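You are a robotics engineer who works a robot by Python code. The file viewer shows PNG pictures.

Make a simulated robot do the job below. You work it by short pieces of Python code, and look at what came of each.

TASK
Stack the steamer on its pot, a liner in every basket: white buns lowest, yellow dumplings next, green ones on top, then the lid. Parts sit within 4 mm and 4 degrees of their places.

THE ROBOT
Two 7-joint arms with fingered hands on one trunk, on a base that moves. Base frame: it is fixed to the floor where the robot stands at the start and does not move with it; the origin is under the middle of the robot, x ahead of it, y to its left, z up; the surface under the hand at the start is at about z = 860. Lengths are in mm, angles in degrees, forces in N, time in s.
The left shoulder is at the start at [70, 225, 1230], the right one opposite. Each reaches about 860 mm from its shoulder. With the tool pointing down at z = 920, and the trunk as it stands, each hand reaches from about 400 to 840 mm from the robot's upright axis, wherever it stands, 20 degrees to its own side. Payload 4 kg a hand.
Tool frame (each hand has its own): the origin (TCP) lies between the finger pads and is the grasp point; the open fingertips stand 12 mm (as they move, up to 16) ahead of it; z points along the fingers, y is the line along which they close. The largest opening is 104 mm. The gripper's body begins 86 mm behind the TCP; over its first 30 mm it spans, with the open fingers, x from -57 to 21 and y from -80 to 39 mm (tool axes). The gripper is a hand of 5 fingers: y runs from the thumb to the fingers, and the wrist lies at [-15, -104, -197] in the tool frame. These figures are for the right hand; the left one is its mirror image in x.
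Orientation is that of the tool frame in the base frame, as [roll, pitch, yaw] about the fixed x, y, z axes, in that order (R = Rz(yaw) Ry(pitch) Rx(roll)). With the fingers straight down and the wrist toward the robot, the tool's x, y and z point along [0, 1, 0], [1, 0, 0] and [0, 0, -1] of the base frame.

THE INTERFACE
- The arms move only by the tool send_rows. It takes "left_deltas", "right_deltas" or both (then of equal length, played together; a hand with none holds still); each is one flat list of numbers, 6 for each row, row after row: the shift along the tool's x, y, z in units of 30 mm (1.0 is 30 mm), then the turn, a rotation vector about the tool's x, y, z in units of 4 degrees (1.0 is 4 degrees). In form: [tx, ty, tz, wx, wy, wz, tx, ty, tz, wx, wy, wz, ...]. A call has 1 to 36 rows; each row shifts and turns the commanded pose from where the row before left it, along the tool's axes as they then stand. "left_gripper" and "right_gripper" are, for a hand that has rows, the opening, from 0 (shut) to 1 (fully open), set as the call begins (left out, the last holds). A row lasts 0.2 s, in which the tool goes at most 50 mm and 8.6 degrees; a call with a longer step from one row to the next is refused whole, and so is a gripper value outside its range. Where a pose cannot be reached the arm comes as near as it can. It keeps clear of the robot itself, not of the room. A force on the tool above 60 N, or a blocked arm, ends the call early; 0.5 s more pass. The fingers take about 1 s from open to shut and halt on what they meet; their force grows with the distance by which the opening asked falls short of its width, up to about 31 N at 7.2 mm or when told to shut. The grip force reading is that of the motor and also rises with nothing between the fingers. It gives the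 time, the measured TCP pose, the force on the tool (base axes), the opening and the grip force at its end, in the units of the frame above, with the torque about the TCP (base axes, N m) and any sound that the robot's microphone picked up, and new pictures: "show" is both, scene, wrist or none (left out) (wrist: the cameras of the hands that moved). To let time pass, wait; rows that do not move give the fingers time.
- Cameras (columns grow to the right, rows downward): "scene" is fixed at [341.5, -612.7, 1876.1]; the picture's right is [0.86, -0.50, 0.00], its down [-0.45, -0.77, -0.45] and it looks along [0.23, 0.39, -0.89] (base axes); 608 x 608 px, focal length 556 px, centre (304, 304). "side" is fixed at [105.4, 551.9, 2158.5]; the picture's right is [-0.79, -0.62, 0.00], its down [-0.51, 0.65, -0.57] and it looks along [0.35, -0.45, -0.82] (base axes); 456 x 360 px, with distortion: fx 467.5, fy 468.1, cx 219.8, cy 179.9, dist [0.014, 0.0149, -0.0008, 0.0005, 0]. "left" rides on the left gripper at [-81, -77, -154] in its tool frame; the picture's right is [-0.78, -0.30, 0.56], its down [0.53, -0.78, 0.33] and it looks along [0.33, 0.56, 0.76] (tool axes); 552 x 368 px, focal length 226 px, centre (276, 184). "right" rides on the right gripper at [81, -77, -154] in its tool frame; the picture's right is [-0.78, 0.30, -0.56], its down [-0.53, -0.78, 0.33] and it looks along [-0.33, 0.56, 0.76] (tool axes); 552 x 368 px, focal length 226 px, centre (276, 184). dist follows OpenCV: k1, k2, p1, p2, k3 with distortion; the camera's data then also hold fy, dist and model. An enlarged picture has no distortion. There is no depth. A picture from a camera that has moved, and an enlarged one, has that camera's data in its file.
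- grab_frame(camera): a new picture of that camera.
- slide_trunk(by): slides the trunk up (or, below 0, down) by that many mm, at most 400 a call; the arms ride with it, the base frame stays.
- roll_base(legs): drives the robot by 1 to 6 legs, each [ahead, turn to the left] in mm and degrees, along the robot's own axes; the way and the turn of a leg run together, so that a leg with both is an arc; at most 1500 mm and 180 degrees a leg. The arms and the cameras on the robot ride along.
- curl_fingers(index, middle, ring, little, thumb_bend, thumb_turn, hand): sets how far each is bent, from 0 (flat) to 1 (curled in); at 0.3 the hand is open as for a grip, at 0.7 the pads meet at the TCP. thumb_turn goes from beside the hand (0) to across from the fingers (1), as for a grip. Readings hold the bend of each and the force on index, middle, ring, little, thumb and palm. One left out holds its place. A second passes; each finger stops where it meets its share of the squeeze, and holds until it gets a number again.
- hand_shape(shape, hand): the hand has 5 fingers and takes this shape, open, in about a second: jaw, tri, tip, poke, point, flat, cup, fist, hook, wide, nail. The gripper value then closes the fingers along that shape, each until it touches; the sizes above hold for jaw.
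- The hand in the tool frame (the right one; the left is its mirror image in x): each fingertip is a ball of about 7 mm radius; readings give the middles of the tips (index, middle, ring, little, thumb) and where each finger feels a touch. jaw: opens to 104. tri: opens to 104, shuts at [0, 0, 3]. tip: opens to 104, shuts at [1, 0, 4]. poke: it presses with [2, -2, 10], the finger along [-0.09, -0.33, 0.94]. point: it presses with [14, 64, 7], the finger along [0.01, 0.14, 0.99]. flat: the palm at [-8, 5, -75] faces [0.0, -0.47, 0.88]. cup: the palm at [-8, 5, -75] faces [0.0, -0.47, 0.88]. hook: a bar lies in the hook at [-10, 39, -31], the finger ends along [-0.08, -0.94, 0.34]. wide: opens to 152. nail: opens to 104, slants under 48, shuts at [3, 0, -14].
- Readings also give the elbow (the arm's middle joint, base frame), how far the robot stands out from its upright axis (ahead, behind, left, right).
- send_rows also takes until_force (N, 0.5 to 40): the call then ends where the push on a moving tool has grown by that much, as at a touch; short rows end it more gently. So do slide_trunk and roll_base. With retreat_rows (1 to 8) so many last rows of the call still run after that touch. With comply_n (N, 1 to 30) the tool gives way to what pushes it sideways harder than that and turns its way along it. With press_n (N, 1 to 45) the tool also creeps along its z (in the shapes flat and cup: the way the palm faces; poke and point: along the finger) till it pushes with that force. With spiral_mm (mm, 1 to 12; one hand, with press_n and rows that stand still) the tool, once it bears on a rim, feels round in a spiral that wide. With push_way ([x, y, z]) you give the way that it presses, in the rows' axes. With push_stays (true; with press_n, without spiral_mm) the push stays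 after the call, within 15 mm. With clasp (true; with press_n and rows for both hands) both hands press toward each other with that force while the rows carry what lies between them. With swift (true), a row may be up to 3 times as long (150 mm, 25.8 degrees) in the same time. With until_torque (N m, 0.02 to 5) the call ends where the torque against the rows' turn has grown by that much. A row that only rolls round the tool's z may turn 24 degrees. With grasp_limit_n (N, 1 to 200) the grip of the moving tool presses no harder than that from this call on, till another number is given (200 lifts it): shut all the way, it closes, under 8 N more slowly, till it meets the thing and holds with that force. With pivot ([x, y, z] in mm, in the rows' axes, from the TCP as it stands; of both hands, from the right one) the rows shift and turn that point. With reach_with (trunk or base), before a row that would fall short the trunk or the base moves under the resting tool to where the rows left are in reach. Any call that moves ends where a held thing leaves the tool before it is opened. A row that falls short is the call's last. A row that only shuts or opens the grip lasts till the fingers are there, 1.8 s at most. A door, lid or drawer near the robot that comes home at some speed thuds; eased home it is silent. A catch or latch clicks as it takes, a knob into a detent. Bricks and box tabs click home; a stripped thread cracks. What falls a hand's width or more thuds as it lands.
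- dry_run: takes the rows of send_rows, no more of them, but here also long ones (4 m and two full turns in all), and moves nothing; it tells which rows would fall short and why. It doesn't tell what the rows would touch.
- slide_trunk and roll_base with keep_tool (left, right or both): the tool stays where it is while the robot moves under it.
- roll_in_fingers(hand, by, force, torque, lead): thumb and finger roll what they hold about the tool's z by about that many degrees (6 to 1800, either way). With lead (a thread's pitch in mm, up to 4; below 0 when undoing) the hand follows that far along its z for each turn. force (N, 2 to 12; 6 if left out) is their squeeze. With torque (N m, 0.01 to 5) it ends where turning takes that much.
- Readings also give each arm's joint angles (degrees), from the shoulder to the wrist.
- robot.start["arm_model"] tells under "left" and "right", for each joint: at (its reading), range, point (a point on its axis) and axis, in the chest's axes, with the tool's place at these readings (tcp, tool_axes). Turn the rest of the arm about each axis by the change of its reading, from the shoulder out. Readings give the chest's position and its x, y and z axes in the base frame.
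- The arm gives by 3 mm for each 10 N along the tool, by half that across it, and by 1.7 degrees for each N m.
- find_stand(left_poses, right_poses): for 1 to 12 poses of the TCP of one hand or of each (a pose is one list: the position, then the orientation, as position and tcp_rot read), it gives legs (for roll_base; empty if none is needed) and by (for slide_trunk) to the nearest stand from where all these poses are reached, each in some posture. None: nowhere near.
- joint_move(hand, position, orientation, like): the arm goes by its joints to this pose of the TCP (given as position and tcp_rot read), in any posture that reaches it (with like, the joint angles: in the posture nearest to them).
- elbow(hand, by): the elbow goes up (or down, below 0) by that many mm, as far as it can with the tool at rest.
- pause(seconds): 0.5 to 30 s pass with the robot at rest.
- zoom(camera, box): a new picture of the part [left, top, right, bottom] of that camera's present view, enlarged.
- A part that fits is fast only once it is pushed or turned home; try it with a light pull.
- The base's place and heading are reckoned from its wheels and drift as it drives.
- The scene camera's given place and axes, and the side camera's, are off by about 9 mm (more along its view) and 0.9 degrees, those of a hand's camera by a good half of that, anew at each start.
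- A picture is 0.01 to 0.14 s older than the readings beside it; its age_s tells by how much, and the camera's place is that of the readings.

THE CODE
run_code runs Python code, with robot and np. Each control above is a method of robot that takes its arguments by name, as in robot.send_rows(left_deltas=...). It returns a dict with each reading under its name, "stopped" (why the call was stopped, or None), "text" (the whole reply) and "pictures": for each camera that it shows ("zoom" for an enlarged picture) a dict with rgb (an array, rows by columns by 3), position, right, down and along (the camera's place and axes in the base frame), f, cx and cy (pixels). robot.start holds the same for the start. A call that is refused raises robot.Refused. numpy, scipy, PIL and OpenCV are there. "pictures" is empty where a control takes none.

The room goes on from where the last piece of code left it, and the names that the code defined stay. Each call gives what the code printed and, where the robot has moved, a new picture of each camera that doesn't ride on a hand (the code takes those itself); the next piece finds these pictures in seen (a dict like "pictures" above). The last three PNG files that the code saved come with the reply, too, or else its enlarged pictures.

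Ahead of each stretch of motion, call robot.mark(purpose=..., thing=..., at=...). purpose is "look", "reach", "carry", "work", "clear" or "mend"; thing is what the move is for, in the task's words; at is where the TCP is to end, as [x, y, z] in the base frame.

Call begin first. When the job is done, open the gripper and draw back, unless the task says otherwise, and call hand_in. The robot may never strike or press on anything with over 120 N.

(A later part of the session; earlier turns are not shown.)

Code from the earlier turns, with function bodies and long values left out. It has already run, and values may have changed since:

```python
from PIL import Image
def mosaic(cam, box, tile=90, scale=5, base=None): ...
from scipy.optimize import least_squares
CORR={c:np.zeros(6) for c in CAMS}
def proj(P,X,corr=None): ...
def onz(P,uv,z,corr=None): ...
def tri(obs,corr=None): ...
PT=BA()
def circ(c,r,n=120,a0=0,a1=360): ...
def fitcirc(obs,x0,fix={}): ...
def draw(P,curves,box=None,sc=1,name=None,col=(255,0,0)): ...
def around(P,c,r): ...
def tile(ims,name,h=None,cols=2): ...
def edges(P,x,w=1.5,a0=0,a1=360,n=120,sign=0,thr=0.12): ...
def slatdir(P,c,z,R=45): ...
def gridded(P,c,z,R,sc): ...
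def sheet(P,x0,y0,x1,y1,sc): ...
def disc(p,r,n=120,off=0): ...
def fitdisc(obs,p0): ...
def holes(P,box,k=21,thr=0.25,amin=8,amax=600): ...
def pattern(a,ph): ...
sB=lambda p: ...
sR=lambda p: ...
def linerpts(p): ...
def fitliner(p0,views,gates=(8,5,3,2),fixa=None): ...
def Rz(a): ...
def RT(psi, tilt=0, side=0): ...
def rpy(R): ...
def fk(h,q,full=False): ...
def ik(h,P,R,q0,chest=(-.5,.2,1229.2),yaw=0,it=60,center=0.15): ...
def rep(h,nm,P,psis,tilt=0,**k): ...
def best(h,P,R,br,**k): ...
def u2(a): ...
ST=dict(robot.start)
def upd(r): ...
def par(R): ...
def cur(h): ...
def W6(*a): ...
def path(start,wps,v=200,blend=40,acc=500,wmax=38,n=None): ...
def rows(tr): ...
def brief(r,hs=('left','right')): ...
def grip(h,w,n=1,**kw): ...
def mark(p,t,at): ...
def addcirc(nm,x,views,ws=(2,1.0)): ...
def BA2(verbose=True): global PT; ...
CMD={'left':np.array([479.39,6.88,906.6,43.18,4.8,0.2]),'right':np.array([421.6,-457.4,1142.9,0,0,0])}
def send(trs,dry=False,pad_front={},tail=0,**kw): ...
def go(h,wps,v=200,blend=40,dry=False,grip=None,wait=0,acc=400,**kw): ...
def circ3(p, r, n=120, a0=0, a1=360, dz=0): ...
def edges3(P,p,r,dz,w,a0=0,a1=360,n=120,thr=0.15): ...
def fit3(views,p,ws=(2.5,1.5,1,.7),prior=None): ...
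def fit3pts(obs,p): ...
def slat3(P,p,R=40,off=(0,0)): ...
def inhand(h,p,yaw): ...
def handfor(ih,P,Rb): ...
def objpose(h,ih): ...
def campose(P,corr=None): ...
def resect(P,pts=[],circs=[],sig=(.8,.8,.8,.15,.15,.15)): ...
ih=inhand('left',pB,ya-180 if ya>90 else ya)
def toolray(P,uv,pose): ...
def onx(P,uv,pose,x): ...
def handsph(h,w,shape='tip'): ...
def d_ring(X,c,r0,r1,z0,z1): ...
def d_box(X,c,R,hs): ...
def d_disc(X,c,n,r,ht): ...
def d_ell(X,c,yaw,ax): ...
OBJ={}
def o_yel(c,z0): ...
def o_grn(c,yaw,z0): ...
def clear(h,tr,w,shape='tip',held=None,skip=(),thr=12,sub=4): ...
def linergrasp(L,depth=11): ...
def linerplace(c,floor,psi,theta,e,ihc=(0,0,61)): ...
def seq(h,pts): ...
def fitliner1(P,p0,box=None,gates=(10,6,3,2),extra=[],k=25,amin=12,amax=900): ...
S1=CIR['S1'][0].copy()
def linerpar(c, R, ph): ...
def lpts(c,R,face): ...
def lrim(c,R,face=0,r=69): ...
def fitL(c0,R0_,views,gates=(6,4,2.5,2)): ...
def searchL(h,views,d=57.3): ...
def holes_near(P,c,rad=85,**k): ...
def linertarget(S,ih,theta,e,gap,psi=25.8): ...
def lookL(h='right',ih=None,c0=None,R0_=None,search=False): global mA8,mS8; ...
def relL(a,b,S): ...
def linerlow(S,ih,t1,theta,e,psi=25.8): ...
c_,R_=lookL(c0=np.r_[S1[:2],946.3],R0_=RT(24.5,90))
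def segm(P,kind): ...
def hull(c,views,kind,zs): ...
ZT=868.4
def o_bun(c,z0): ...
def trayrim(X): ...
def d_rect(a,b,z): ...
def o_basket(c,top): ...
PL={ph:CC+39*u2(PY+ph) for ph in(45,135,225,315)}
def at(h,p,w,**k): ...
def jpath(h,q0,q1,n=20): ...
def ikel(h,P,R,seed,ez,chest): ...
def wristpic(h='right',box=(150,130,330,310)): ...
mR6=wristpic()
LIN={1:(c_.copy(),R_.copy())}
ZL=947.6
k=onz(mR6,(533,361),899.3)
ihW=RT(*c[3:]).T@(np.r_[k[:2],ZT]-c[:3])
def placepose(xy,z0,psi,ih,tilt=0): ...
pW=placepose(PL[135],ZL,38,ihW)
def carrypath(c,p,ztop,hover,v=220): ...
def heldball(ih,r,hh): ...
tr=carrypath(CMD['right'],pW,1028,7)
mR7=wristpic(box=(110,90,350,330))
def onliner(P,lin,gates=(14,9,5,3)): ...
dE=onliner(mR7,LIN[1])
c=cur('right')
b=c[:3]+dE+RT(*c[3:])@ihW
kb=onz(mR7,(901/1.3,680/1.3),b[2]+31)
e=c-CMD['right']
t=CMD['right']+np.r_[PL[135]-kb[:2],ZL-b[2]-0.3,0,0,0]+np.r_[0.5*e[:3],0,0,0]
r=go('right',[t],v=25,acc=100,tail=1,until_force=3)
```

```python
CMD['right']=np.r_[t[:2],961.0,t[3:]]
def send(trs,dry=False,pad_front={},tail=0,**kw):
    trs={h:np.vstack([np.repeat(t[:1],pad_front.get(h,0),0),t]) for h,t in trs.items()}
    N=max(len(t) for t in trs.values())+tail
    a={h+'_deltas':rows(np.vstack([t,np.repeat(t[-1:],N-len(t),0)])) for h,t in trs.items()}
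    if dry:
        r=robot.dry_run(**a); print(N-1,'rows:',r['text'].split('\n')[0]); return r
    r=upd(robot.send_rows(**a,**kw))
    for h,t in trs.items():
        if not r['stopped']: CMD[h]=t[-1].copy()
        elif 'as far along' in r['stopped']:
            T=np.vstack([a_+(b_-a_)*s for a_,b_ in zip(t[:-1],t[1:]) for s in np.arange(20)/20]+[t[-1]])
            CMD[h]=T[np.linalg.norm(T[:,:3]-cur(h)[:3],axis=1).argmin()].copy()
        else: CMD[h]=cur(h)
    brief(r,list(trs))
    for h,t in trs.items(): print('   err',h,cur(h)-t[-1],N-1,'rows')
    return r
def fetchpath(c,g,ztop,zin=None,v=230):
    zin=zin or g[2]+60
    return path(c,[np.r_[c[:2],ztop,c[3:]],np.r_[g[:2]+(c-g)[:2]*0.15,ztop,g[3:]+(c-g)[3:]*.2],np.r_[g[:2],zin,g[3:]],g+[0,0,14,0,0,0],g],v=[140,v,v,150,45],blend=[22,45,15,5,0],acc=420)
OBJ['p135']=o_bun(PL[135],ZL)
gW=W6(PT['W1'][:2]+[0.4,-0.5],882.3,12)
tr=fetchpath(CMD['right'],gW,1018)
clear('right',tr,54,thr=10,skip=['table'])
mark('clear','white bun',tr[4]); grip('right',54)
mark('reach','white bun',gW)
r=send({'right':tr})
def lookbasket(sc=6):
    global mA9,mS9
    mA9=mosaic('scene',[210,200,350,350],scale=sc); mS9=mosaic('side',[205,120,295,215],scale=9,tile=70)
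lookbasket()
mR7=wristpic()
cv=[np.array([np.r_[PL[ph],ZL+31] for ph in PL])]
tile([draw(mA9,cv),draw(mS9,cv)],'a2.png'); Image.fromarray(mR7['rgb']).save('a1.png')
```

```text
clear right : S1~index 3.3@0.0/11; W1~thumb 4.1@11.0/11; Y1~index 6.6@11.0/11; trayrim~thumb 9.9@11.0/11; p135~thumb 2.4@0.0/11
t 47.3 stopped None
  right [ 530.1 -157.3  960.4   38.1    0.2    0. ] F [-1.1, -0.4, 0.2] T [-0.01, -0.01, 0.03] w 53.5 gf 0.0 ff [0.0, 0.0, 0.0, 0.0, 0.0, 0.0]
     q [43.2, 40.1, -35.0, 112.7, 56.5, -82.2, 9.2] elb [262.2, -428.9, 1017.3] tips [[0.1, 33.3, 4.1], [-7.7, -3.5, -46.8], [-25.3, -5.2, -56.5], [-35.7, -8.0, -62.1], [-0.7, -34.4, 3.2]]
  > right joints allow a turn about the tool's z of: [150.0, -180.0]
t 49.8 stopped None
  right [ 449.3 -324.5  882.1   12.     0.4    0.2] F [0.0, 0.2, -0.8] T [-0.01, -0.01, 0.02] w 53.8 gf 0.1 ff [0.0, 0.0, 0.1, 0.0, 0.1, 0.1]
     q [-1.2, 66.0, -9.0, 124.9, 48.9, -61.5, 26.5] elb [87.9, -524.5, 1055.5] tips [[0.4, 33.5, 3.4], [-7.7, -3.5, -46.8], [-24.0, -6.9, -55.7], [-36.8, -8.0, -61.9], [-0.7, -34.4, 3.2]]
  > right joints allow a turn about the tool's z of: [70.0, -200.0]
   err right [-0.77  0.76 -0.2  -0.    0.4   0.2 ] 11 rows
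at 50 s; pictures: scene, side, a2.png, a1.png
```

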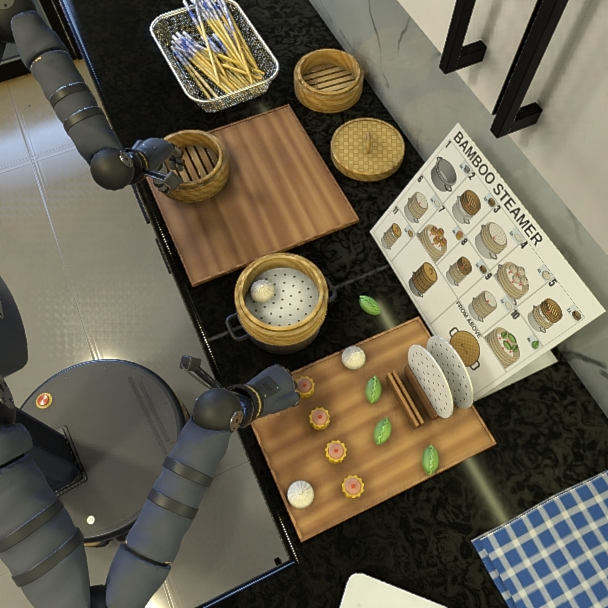

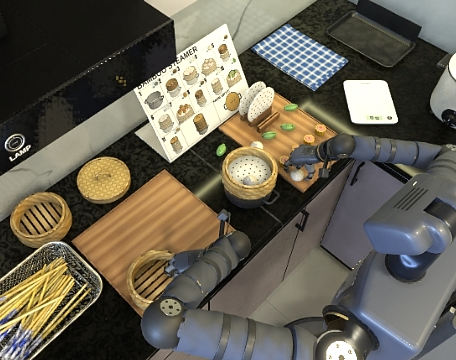

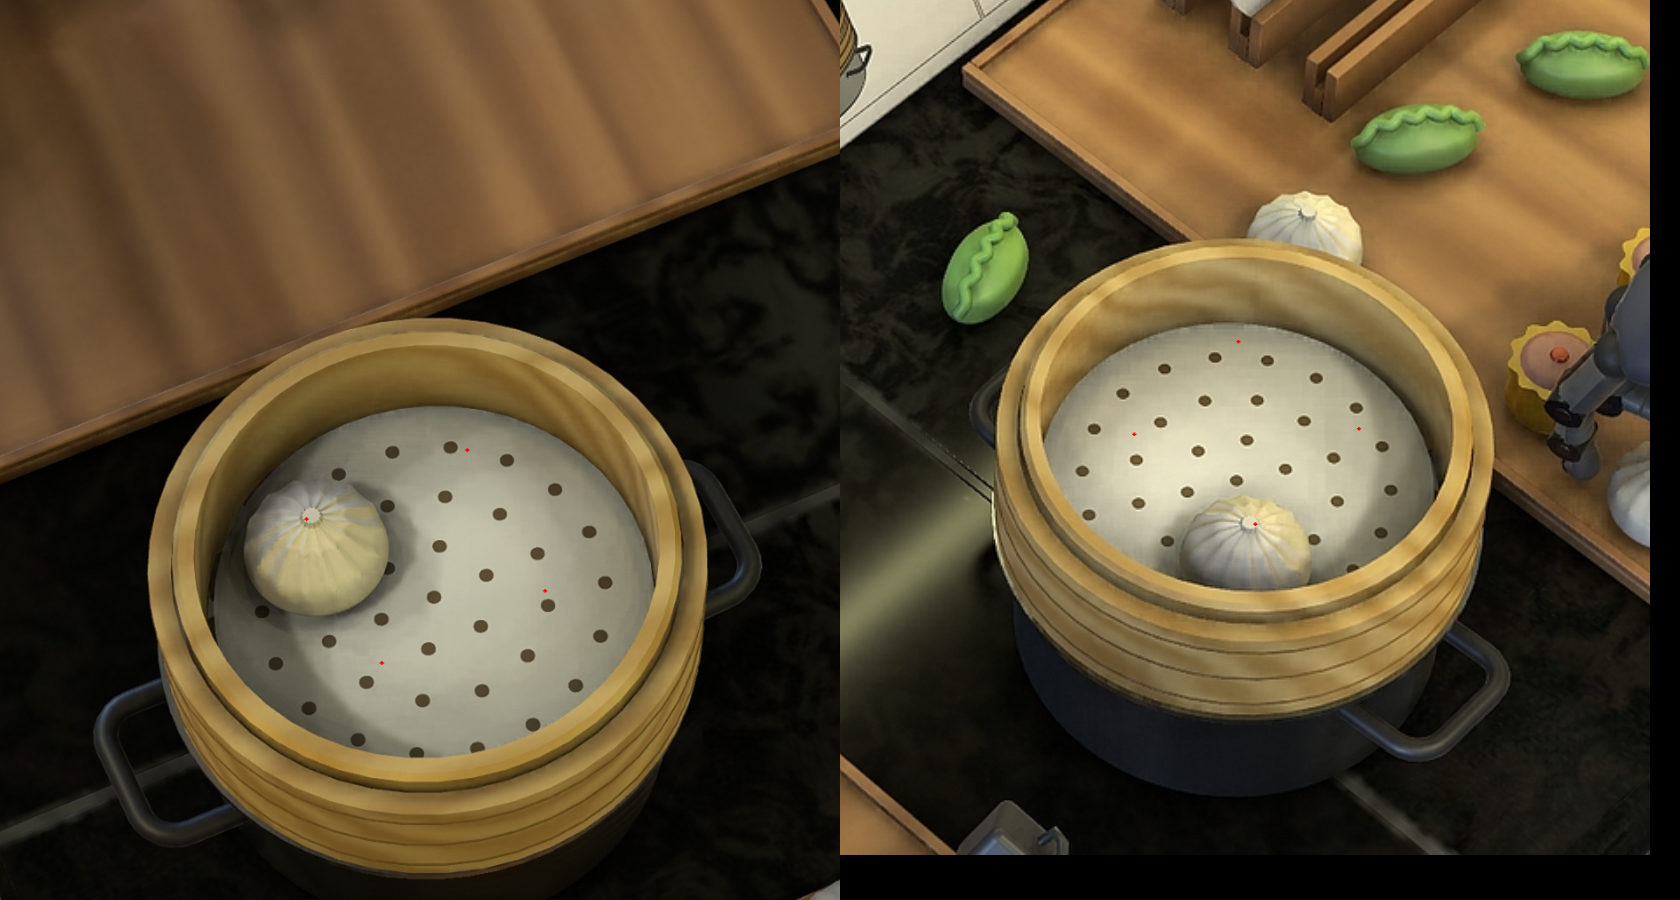

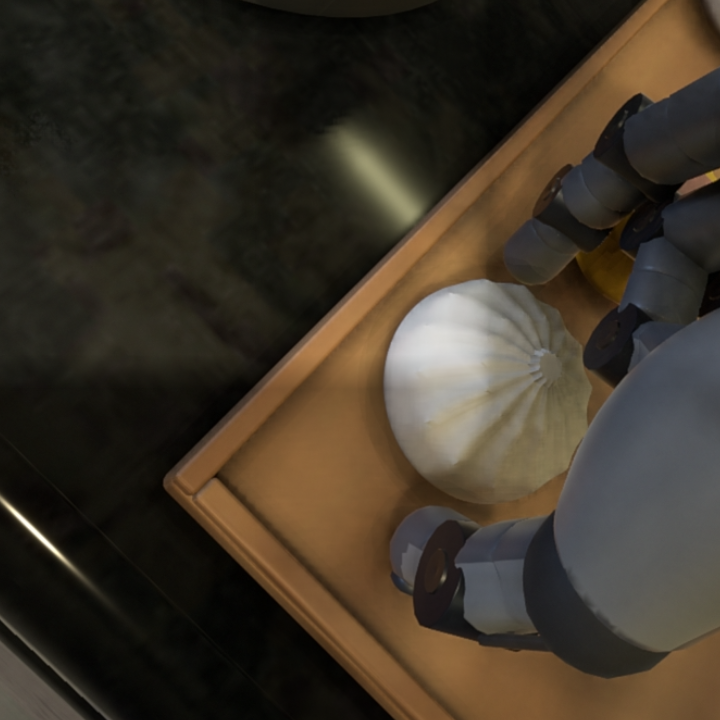

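```python
print('bun1',tri([(mA9,(311,515)),(mS9,(1249-840,523))]),PL[135])
def bunxy(P,xy0,z0):
    cam,_=campose(P); a=np.degrees(np.arctan2(*(cam[:2]-xy0)[::-1])); x=np.r_[xy0,z0+6.5,22.3]
    for w in(4,2.5,1.2):
        e=edges(P,x,w,a-85,a+45,n=60); x,rr=fitcirc([(P,e)],x,{2:x[2],3:22.3})
    return x[:2],rr
print(bunxy(mR7,PT['W1'][:2],ZT),onz(mR7,(546,364),899.3))
def pickcarry(kind,ph,psi,z0,zl,lin,ztop,tilt=0,hover=7,force=8):
    global ih,mR7,pW
    r=grip('right',0,n=2,grasp_limit_n=force); print(r.get('right_touch'))
    if min(ST['right_finger forces'][0],ST['right_finger forces'][4])<2: print('NO HOLD'); return
    P=wristpic(); c=cur('right')
    xy,rr=(bunxy if kind=='white bun' else yelxy)(P,c[:2],z0); ih=RT(*c[3:]).T@(np.r_[xy,z0]-c[:3]); print('in hand',ih,rr)
    if np.abs(ih[:2]).max()>6: print('OFF'); Image.fromarray(P['rgb']).save('a1.png'); return
    pW=placepose(PL[ph],zl,psi,ih,tilt)-np.r_[BIAS,0,0,0]
    mark('carry',kind,pW)
    tr=carrypath(CMD['right'],pW,ztop,hover)
    clear('right',tr,40 if kind=='white bun' else 31,held=heldball(ih,22.75 if kind=='white bun' else 19,31),thr=8,skip=['table','trayrim'])
    d=send({'right':np.vstack([tr,pW])},dry=True)
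    if 'every row' not in d['text']: return
    r=send({'right':tr},tail=1)
    mR7=wristpic(box=(110,90,350,330)); dE=onliner(mR7,lin); c=cur('right'); b=c[:3]+dE+RT(*c[3:])@ih; print('base',b,'target',PL[ph],zl)
    Image.fromarray(draw(mR7,[lpts(*lin,1),circ(b+[0,0,9],22.75 if kind=='white bun' else 17.5,50),b+[0,0,31 if kind=='white bun' else 30]],sc=1)).save('a1.png')
    return b
BIAS=np.array([-0.5,2.0,0.5]); OBJ.pop('W1',None)
b=pickcarry('white bun',315,41,ZT,ZL,LIN[1],1028)
```

```text
bun1 [ 527.92 -156.11  978.25] [ 525.9 -156.9]
(array([ 449.59, -325.57]), np.float64(0.12468762033000456)) [ 449.63 -325.04  899.3 ]
t 51.1 stopped None
  right [ 449.3 -324.4  882.5   12.     0.4    0.2] F [-0.2, 0.7, 0.7] T [0.0, -0.01, 0.01] w 39.1 gf 7.4 ff [6.6, 0.1, 0.0, 0.0, 6.7, 0.1]
     q [-1.2, 66.0, -8.9, 124.9, 48.9, -61.5, 26.6] elb [87.9, -524.5, 1055.5] tips [[0.1, 25.2, 3.9], [-7.3, -3.8, -51.3], [-24.4, -6.7, -59.0], [-35.7, -6.7, -64.7], [-0.6, -28.7, 2.7]]
  > right joints allow a turn about the tool's z of: [70.0, -200.0]
[[0.0, 20.8, 5.1], None, None, None, [0.2, -23.4, 4.2]]
in hand [-0.9  -0.95 14.09] 0.13481127480512717
clear right : S1~held 7.9@9.8/11
12 rows: every row is in reach
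t 53.8 stopped None
  right [ 576.7 -216.1  967.8   41.     0.2    0.2] F [-0.2, 0.0, 0.4] T [0.0, -0.02, -0.01] w 38.4 gf 7.8 ff [6.9, 0.0, 0.1, 0.0, 6.9, 0.0]
     q [47.0, 42.4, -32.5, 99.3, 65.3, -79.6, -6.2] elb [262.5, -440.4, 1036.0] tips [[1.6, 25.5, 4.4], [-8.4, -2.7, -59.2], [-25.0, -4.9, -65.0], [-36.5, -4.3, -71.4], [-0.6, -28.7, 2.7]]
  > right joints allow a turn about the tool's z of: [80.0, -160.0]
   err right [-0.8   0.54 -0.39 -0.    0.2   0.2 ] 12 rows
holes 20 rms 0.37 true-read [-0.88  1.4  -0.97]
base [ 575.69 -215.94  952.73] target [ 576.87 -215.94] 947.6
at 54 s; pictures: scene, side, a1.png
```

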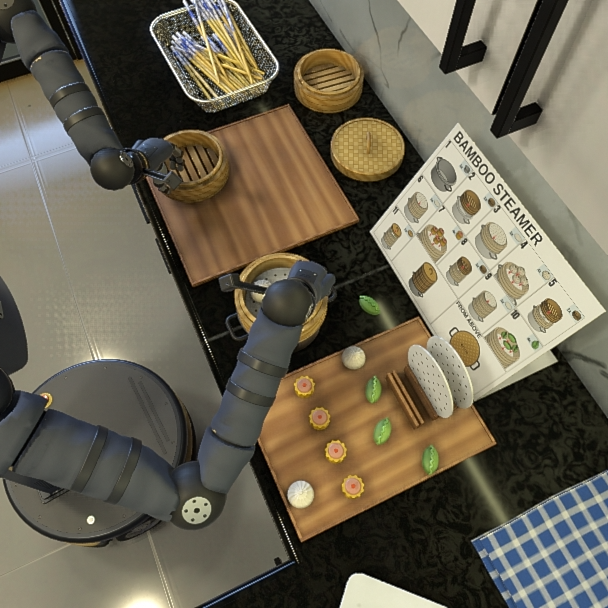

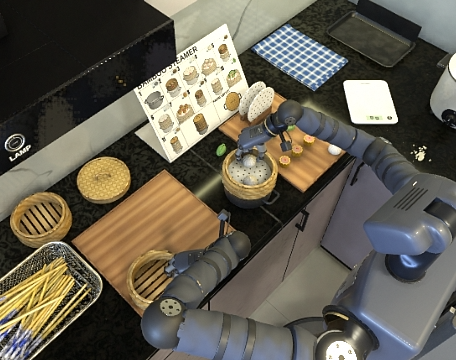

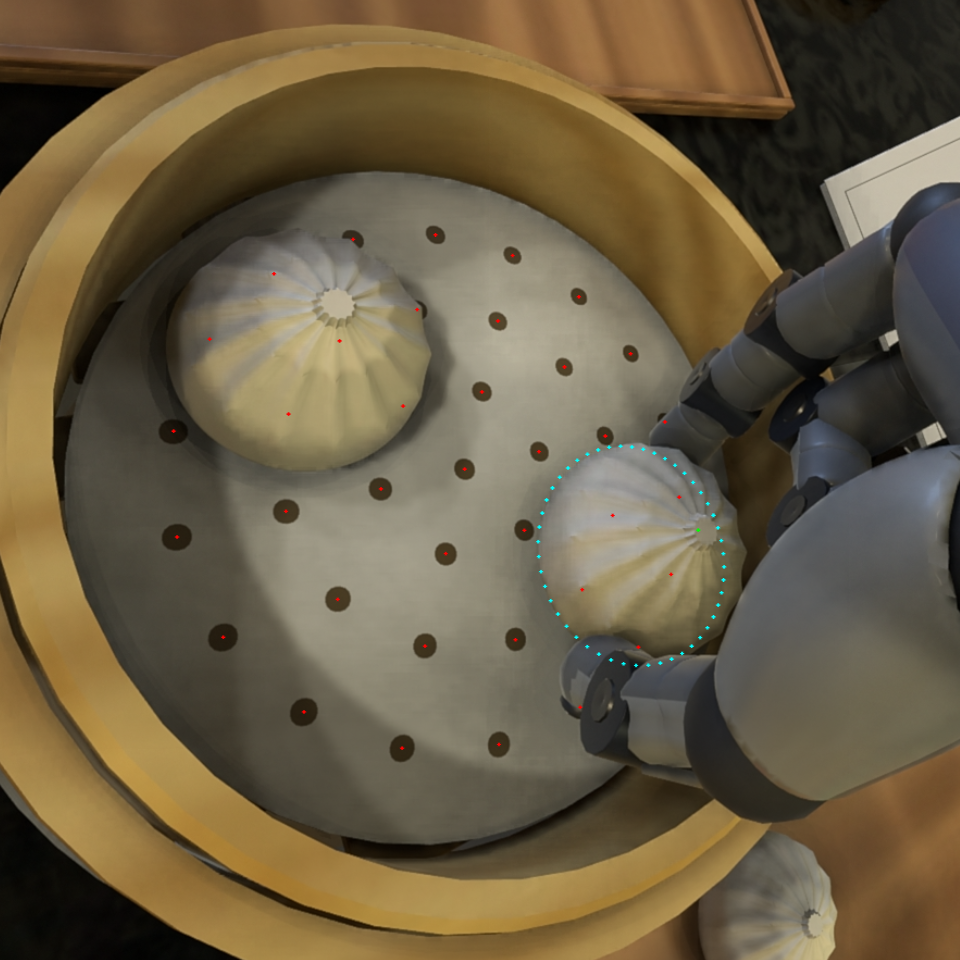

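```python
def setdown(kind,b,ph,zl,gain=0.7):
    e=cur('right')-CMD['right']
    t=CMD['right']+np.r_[gain*(PL[ph]-b[:2]),zl-b[2]-0.2+0.5*e[2],0,0,0]
    mark('carry',kind,t)
    r=go('right',[t],v=22,acc=100,tail=1,until_force=3); print(r.get('right_mean force'))
def fetch(kind,nxt,g,w,ztop,skip=[]):
    tr=fetchpath(CMD['right'],g,ztop)
    clear('right',tr,w,thr=8,skip=['table']+skip)
    d=send({'right':tr},dry=True)
    if 'every row' not in d['text']: return
    mark('clear',kind,tr[3]); grip('right',w)
    mark('reach',nxt,g); r=send({'right':tr})
def showbasket(zt):
    global mR7
    lookbasket(); mR7=wristpic(); cv=[np.array([np.r_[PL[ph],zt] for ph in PL])]
    tile([draw(mA9,cv,[100,200,800,850],sc=.9),draw(mS9,cv,[100,180,720,800],sc=.95),draw(mR7,[],[200,150,720,720],sc=1.1)],'a2.png',cols=3)
setdown('white bun',b,315,ZL); OBJ['p315']=o_bun(PL[315],ZL)
fetch('white bun','white bun',W6(PT['W3'][:2]+[0.4,-0.6],882.3,88),54,1018)
showbasket(ZL+31)
```

```text
t 54.8 stopped None
  right [ 578.7 -217.4  963.5   41.1    0.2    0.3] F [0.1, 1.2, 0.1] T [-0.05, 0.01, -0.01] w 38.4 gf 7.8 ff [6.9, 0.0, 0.0, 0.0, 7.0, 0.0]
     q [46.5, 42.5, -32.5, 98.9, 65.2, -79.0, -6.8] elb [265.0, -439.7, 1031.4] tips [[1.6, 25.5, 4.4], [-8.4, -2.7, -59.2], [-25.0, -4.9, -65.0], [-36.5, -4.3, -71.4], [-0.6, -28.7, 2.7]]
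  > right joints allow a turn about the tool's z of: [80.0, -160.0]
   err right [ 0.38 -0.76  0.83  0.1   0.2   0.3 ] 4 rows
None
clear right : S1~thumb 5.0@0.0/14; W3~index 3.7@14.0/14; p315~thumb 4.0@0.0/14
14 rows: every row is in reach
t 56.3 stopped None
  right [ 578.7 -217.5  963.7   41.     0.2    0.4] F [-0.3, 0.7, -0.9] T [0.01, -0.02, -0.01] w 53.5 gf 0.0 ff [0.1, 0.0, 0.1, 0.0, 0.1, 0.1]
     q [46.5, 42.5, -32.5, 98.9, 65.2, -79.0, -6.8] elb [265.0, -439.7, 1031.4] tips [[0.2, 34.1, 3.7], [-9.4, -4.1, -46.8], [-24.3, -7.6, -56.8], [-36.7, -7.0, -62.7], [-0.3, -34.5, 2.8]]
  > right joints allow a turn about the tool's z of: [80.0, -160.0]
t 59.5 stopped None
  right [ 409.7 -499.2  880.8   88.     0.1    0. ] F [0.5, 0.5, 0.8] T [0.02, 0.0, -0.04] w 53.5 gf 0.2 ff [0.0, 0.0, 0.0, 0.0, 0.1, 0.0]
     q [13.8, 68.2, -7.6, 75.8, 104.7, -96.3, -95.9] elb [119.5, -526.3, 1079.8] tips [[0.2, 34.1, 3.7], [-9.4, -4.1, -46.8], [-25.6, -7.6, -55.4], [-37.1, -8.5, -61.9], [-0.3, -34.5, 2.8]]
  > right joints allow a turn about the tool's z of: [240.0, -90.0]
   err right [ 0.24  1.39 -1.5   0.    0.1   0.  ] 14 rows
at 60 s; pictures: scene, side, a2.png
```

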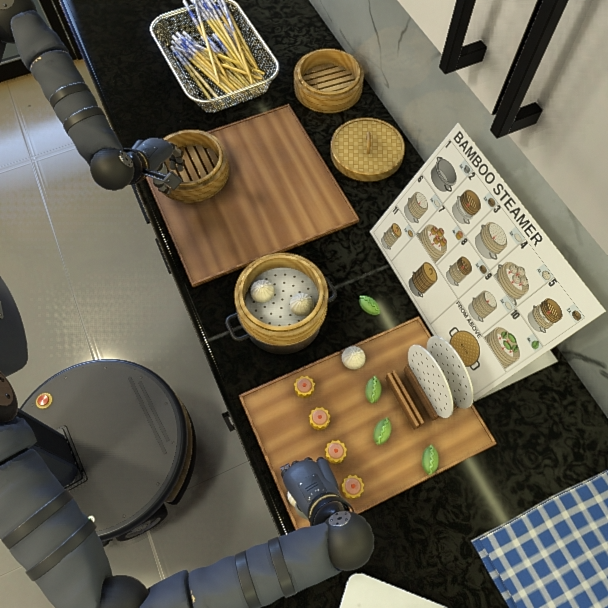

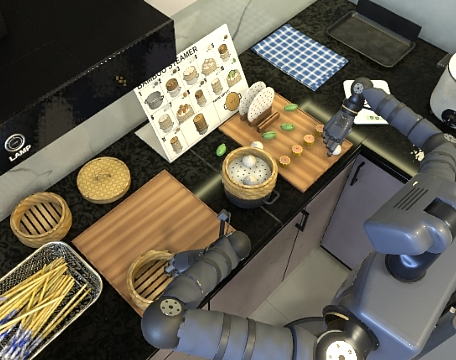

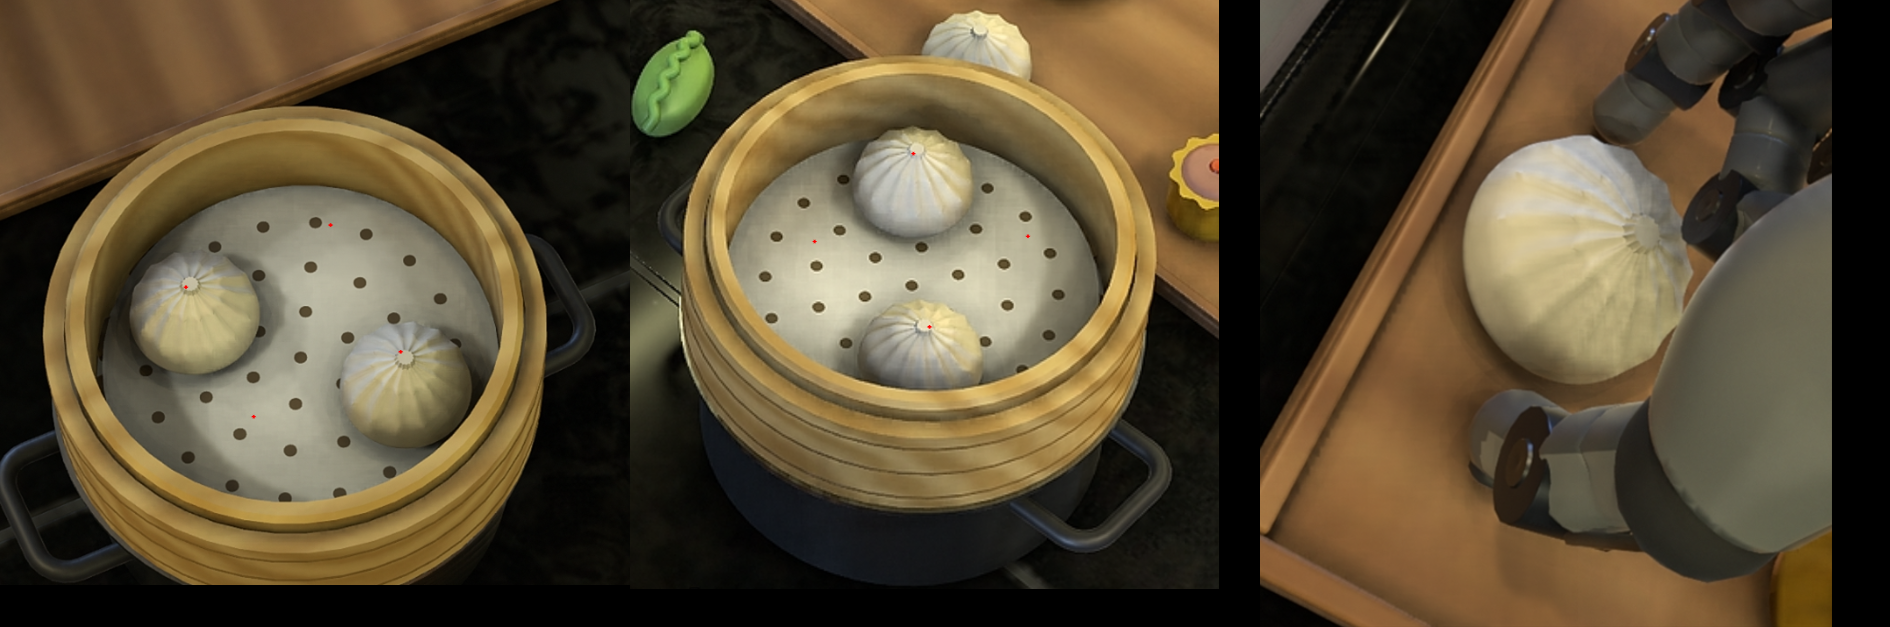

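```python
print('bun2',tri([(mA9,(100+405/.9,200+357/.9)),(mS9,(100+(917-630)/.95,180+149/.95))]),PL[315])
def setdown(kind,b,ph,zl):
    e=cur('right')-CMD['right']
    t=CMD['right']+np.r_[(PL[ph]-b[:2])+0.9*e[:2],zl-b[2]-0.7+0.7*e[2],0,0,0]
    mark('carry',kind,t)
    r=go('right',[t],v=22,acc=100,tail=1,until_force=3); print(r.get('right_mean force'))
BIAS=np.array([-0.6,1.4,0]); OBJ.pop('W3',None)
b=pickcarry('white bun',225,128,ZT,ZL,LIN[1],1030)
```

```text
bun2 [ 577.09 -218.43  978.67] [ 576.87 -215.94]
t 61.2 stopped None
  right [ 409.9 -499.   881.3   88.     0.1    0. ] F [0.4, 0.3, 0.2] T [0.03, 0.0, 0.03] w 40.6 gf 8.6 ff [6.5, 0.0, 0.1, 0.0, 6.7, 0.0]
     q [13.8, 68.3, -7.5, 75.8, 104.7, -96.2, -95.8] elb [119.3, -530.0, 1077.0] tips [[0.3, 25.5, 4.2], [-9.4, -3.9, -54.9], [-23.4, -6.8, -63.2], [-35.6, -6.9, -68.1], [0.4, -28.1, 2.1]]
  > right joints allow a turn about the tool's z of: [240.0, -90.0]
[[0.9, 21.7, 4.2], None, None, None, [0.3, -22.6, 4.6]]
in hand [ 0.42 -1.48 12.9 ] 0.31878235013415757
clear right : S1~index 5.7@15.0/15
16 rows: every row is in reach
t 64.6 stopped None
  right [ 522.6 -211.1  967.9  128.    -0.1   -0.5] F [0.9, -0.4, 0.6] T [-0.03, 0.0, -0.02] w 40.4 gf 7.7 ff [6.3, 0.0, 0.1, 0.1, 6.4, 0.0]
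     q [71.2, 40.0, -63.3, 75.2, 109.9, -102.0, -90.5] elb [324.4, -423.6, 1118.3] tips [[0.3, 25.5, 4.2], [-9.7, -2.5, -58.6], [-25.2, -4.8, -65.1], [-37.1, -5.4, -70.5], [0.4, -28.1, 2.1]]
  > right joints allow a turn about the tool's z of: [240.0, -90.0]
   err right [ 0.72  0.77  0.4  -0.   -0.1  -0.5 ] 16 rows
holes 4 rms 1.58 true-read [-1.42  0.7  -1.5 ]
base [ 521.86 -211.78  953.5 ] target [ 521.86 -211.9 ] 947.6
at 65 s; pictures: scene, side, a1.png
```

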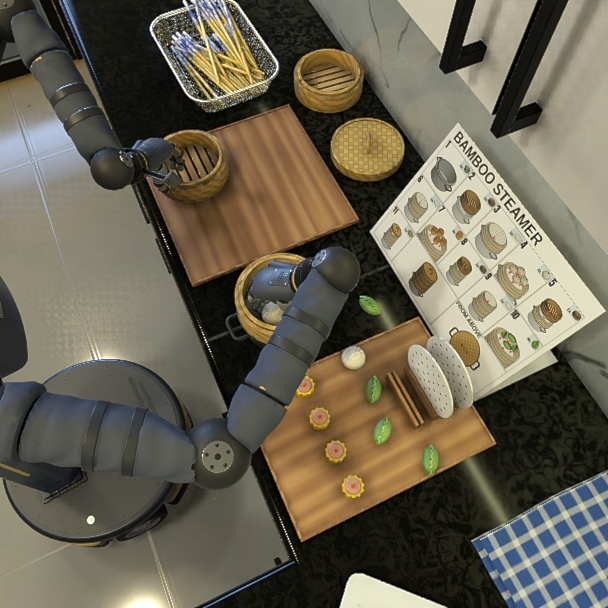

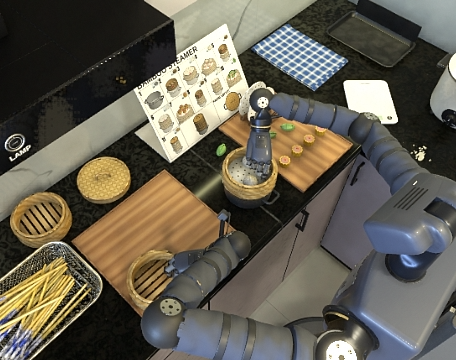

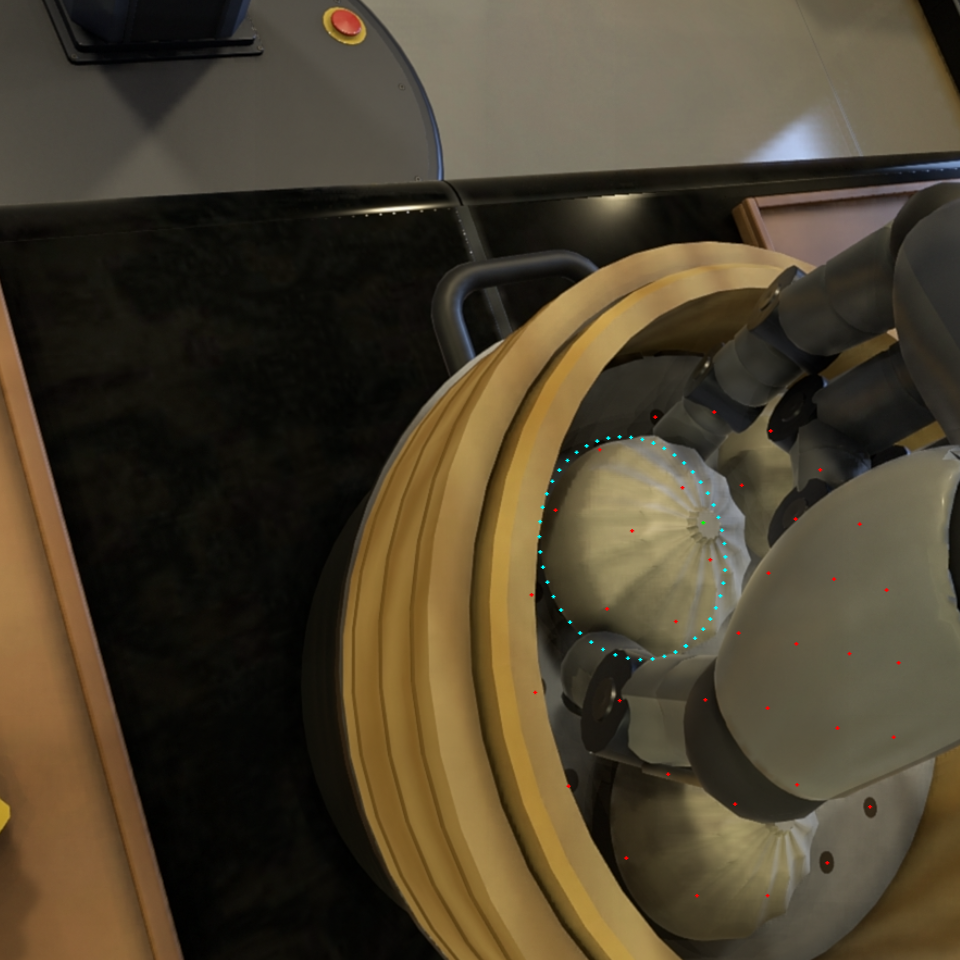

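```python
def onrim(P,S,lin=None,ws=(2.5,1.5,.8)):
    P['dc']=np.zeros(6); cam,_=campose(P); a=np.degrees(np.arctan2(*(cam[:2]-S[:2])[::-1]))
    h=holes(P,[0,0,P['rgb'].shape[1],P['rgb'].shape[0]],k=29,amin=60,amax=600)
    for w in ws:
        E=[(np.r_[S[:3],71.25],edges(P,np.r_[S[:3],71.25],w,a-90,a+90,n=70)),(np.r_[S[:2],S[2]-8,85.6],edges(P,np.r_[S[:2],S[2]-8,85.6],w,a-150,a-80,n=25))]
        X=np.zeros((0,3));hh=np.zeros((0,2))
        if lin is not None and len(h):
            X=lpts(*lin,1); D=np.linalg.norm(proj(P,X)[:,None]-h[None],axis=2); ok=D.min(1)<w*4+1; hh=h[D.argmin(1)[ok]];X=X[ok]
        def res(d):
            P['dc']=d; r=[d/np.array([2,2,2,.15,.15,.15]),((proj(P,X)-hh)/0.7).ravel()]
            for x,e in E[:1]:
                q=onz(P,e,x[2]); r.append((np.hypot(*(q[:,:2]-x[:2]).T)-x[3])/0.3)
            return np.concatenate(r)
        s=least_squares(res,P['dc'],loss='cauchy'); P['dc']=s.x
    t,R=campose(P); t0,R0_=campose(P,CORR); c=cur(P['cam'])[:3]
    tcp=t+R@R0_.T@(c-t0); print('rim pts',len(E[0][1]),'holes',len(hh),'true-read',tcp-c); return tcp-c
dE=onrim(mR7,S1,LIN[1]); c=cur('right'); b=c[:3]+dE+RT(*c[3:])@ih; print(b)
lookbasket()
tile([draw(mA9,[circ(b+[0,0,9],22.75,50),b+[0,0,31]],[150,300,650,850],sc=1.6),draw(mR7,[circ(S1,71.2),lpts(*LIN[1],1)])],'a1.png')
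```

```text
rim pts 51 holes 3 true-read [-1.83 -1.45  0.84]
[ 521.46 -213.93  955.85]
at 65 s; pictures: a1.png
```

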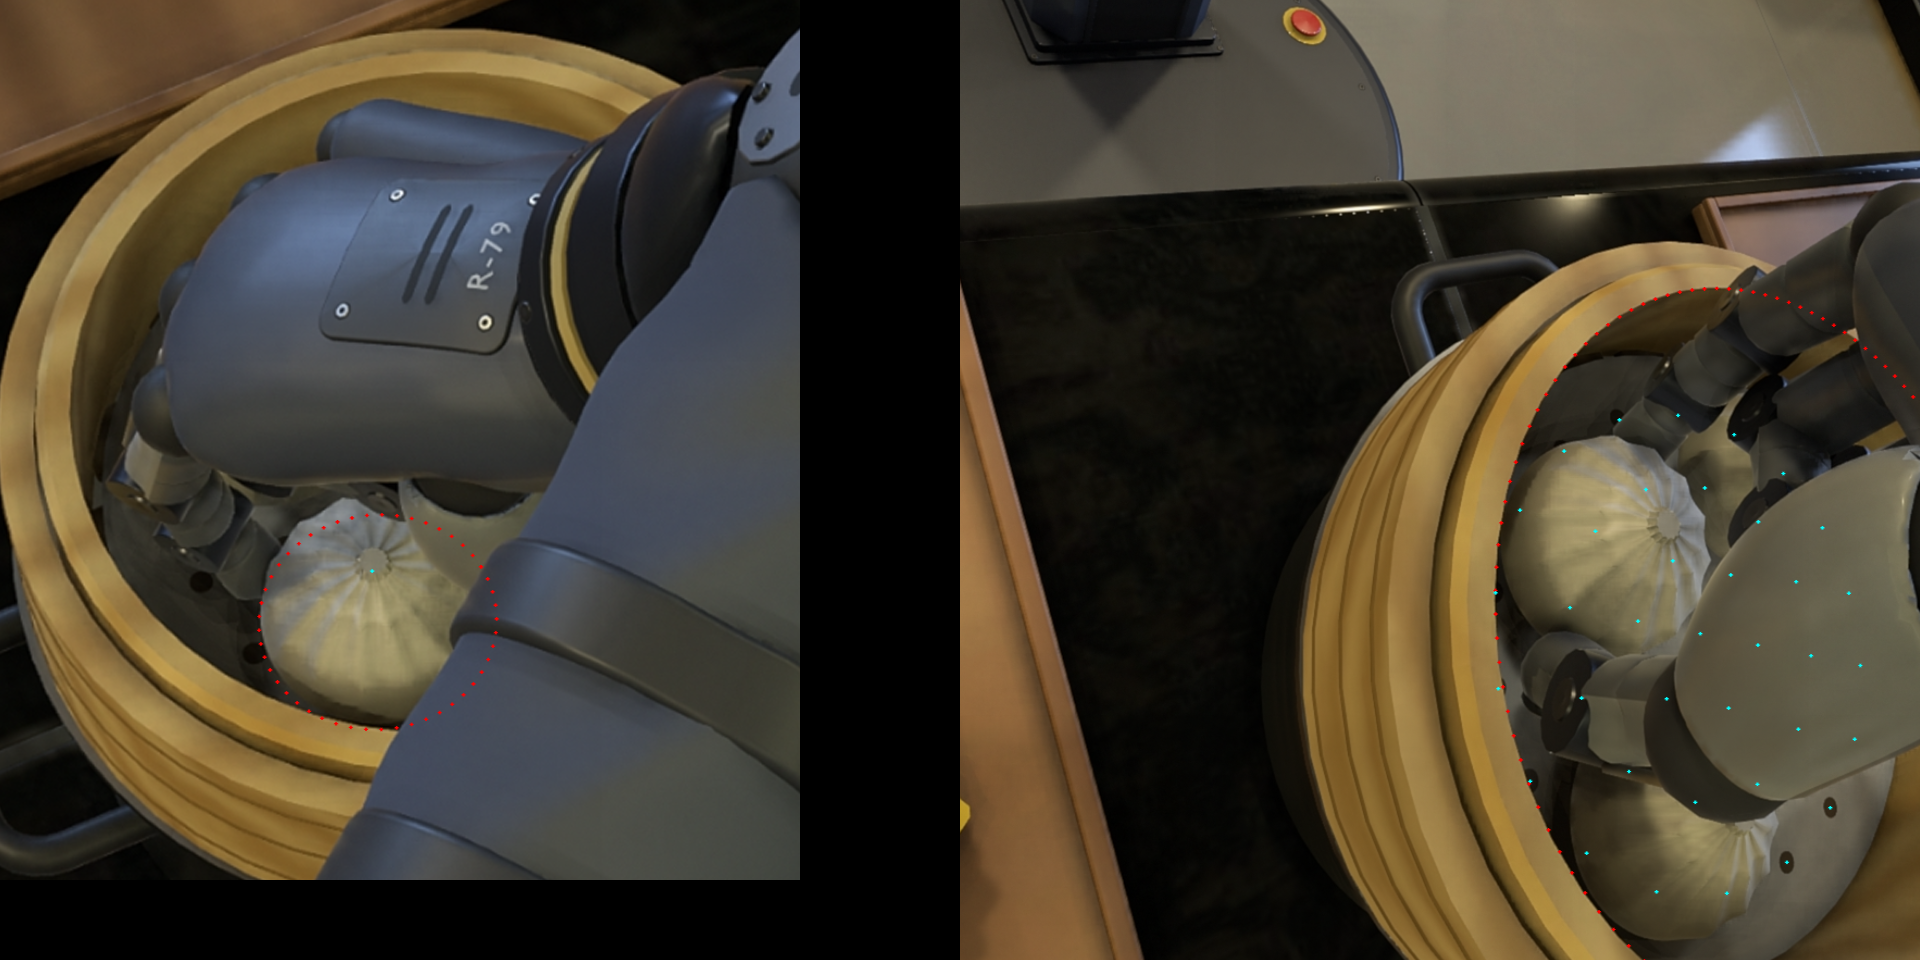

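```python
b=np.array([522.4,-211.9,954.7])
setdown('white bun',b,225,ZL); OBJ['p225']=o_bun(PL[225],ZL)
fetch('white bun','white bun',W6(PT['W4'][:2]+[0.6,-0.8],882.6,82),53,1018)
showbasket(ZL+31)
```

```text
t 66.3 stopped stopped in row 4 (right hand): the force on the tool changed by as much as was asked; the commanded pose now lies on the row's line, as far along as the tool got
  right [ 522.6 -211.5  959.5  128.    -0.1   -0.5] F [-0.5, 0.5, 0.8] T [-0.01, 0.03, 0.03] w 40.4 gf 7.6 ff [6.8, 0.1, 0.1, 0.0, 6.9, 0.0]
     q [70.4, 40.0, -63.3, 75.2, 109.5, -101.5, -91.0] elb [319.7, -425.3, 1115.0] tips [[0.3, 25.5, 4.2], [-9.7, -2.5, -58.6], [-25.2, -4.8, -65.1], [-37.1, -5.4, -70.5], [0.4, -28.1, 2.1]]
  > right joints allow a turn about the tool's z of: [240.0, -90.0]
  > stopped in row 4 (right hand): the force on the tool changed by as much as was asked; the commanded pose now lies on the row's line, as far along as the tool got
   err right [ 0.61 -0.32 -0.48 -0.   -0.1  -0.5 ] 4 rows
None
clear right : S1~index 2.6@0.0/12; W4~index 3.1@12.0/12; trayrim~index 2.8@12.0/12; p225~thumb 3.3@0.0/12
12 rows: every row is in reach
t 67.8 stopped None
  right [ 522.8 -211.5  959.1  128.    -0.1   -0.5] F [0.1, -0.2, 0.8] T [0.01, -0.02, -0.01] w 51.7 gf 0.1 ff [0.0, 0.0, 0.0, 0.0, 0.1, 0.0]
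     q [70.4, 40.0, -63.3, 75.2, 109.5, -101.5, -91.0] elb [321.2, -423.0, 1113.0] tips [[-0.7, 33.4, 3.8], [-9.4, -4.7, -48.1], [-24.5, -6.9, -56.1], [-36.4, -7.2, -64.0], [-0.4, -33.8, 2.7]]
  > right joints allow a turn about the tool's z of: [240.0, -90.0]
t 70.6 stopped None
  right [ 627.1 -334.5  881.8   82.1    0.5   -0.3] F [-0.2, 0.4, -0.7] T [-0.02, 0.01, -0.01] w 51.8 gf 0.1 ff [0.1, 0.1, 0.1, 0.0, 0.0, 0.0]
     q [67.2, 40.3, -61.0, 44.7, 105.6, -82.3, -85.2] elb [314.8, -424.3, 1101.7] tips [[-0.7, 33.4, 3.8], [-9.3, -3.9, -47.6], [-25.0, -7.5, -54.5], [-36.4, -8.5, -62.1], [-0.4, -33.8, 2.7]]
  > right joints allow a turn about the tool's z of: [220.0, -20.0]
   err right [ 1.5   0.83 -0.8   0.1   0.5  -0.3 ] 12 rows
at 71 s; pictures: scene, side, a2.png
```

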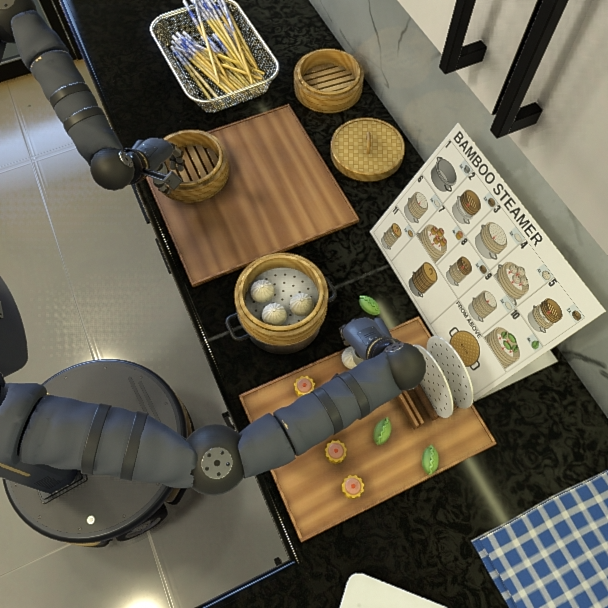

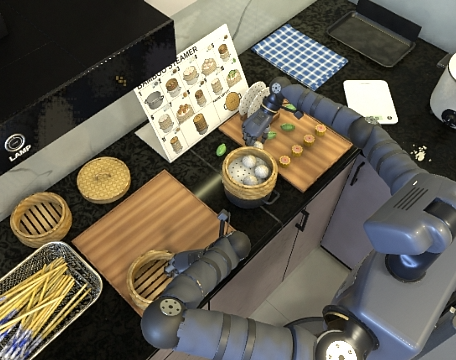

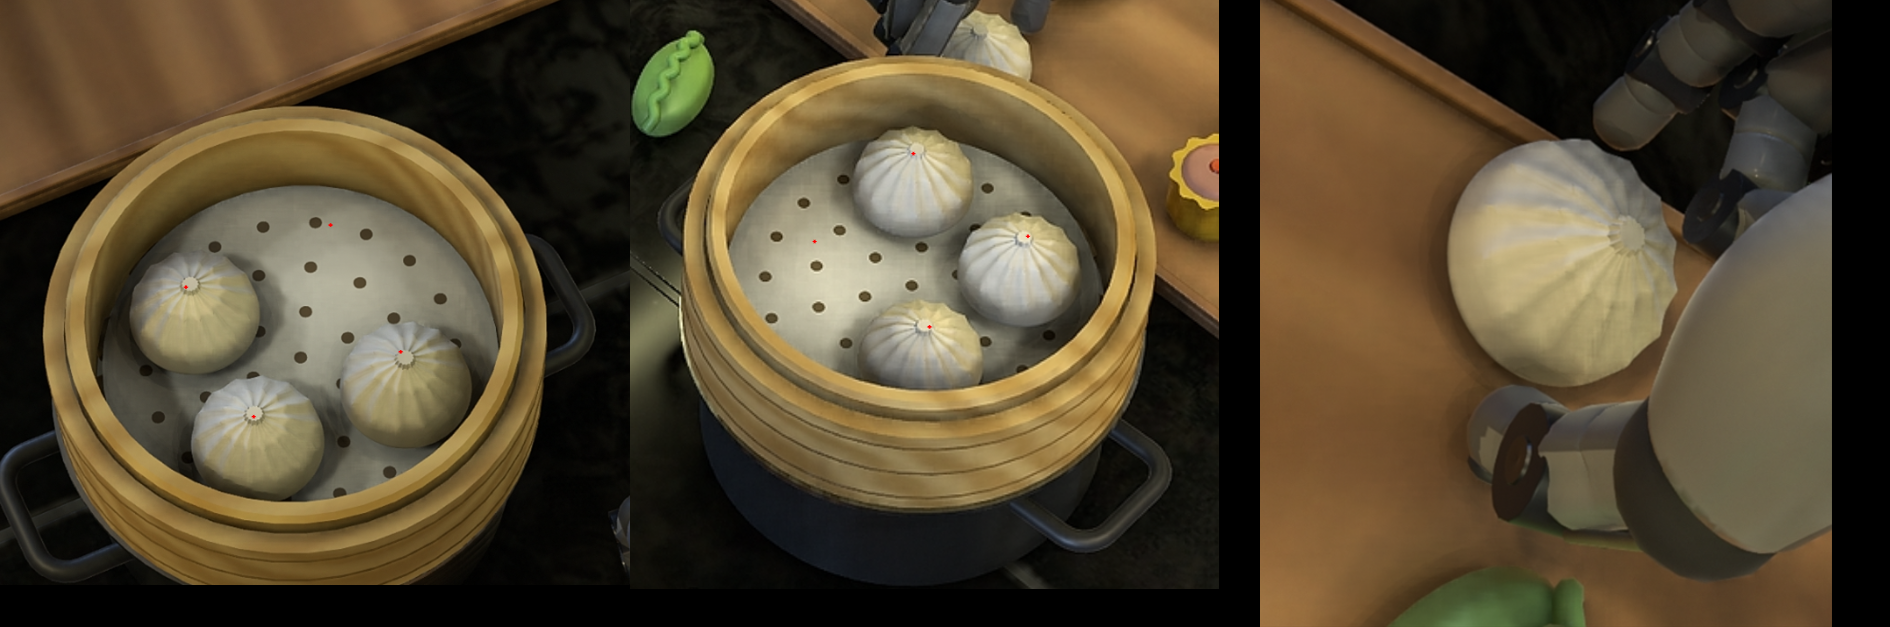

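```python
def setdown(kind,b,ph,zl):
    e=cur('right')-CMD['right']
    t=CMD['right']+np.r_[(PL[ph]-b[:2])+0.6*e[:2],zl-b[2]-0.3+0.5*e[2],0,0,0]
    mark('carry',kind,t)
    r=go('right',[t],v=22,acc=100,tail=1,until_force=3); print(r.get('right_mean force'))
BIAS=np.array([-0.3,0.8,0]); OBJ.pop('W4',None)
b=pickcarry('white bun',45,128,ZT,ZL,LIN[1],1030)
```

```text
t 72.1 stopped None
  right [ 627.3 -334.5  882.    82.1    0.3   -0.4] F [0.6, -0.3, 0.3] T [-0.02, 0.01, -0.02] w 39.0 gf 8.0 ff [7.7, 0.0, 0.0, 0.0, 7.7, 0.0]
     q [67.3, 40.2, -61.0, 44.6, 105.5, -82.3, -85.2] elb [316.8, -425.3, 1100.9] tips [[-0.9, 24.1, 3.3], [-9.4, -3.8, -53.7], [-24.6, -7.1, -61.3], [-36.1, -8.4, -67.0], [0.0, -28.5, 2.9]]
  > right joints allow a turn about the tool's z of: [220.0, -20.0]
[[0.4, 21.1, 4.9], None, None, None, [0.6, -23.3, 4.9]]
in hand [ 1.65  0.   13.59] 0.16477023016680994
clear right : ok
13 rows: every row is in reach
t 75.0 stopped None
  right [ 580.8 -160.5  965.7  127.9   -0.    -0.6] F [-0.5, 0.4, -0.4] T [0.01, -0.02, -0.02] w 38.7 gf 7.9 ff [7.0, 0.0, 0.1, 0.0, 6.9, 0.0]
     q [76.0, 25.3, -64.5, 54.9, 105.5, -103.5, -95.6] elb [369.5, -351.9, 1128.4] tips [[-0.9, 24.1, 3.3], [-8.8, -1.9, -58.6], [-25.8, -4.7, -66.3], [-37.5, -5.3, -69.9], [0.6, -28.1, 3.4]]
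  > right joints allow a turn about the tool's z of: [260.0, -70.0]
   err right [-1.71  0.22 -2.49 -0.1  -0.   -0.6 ] 13 rows
holes 7 rms 0.65 true-read [-1.5   0.39  0.89]
base [ 578.11 -161.04  952.98] target [ 580.91 -160.93] 947.6
at 75 s; pictures: scene, side, a1.png
```

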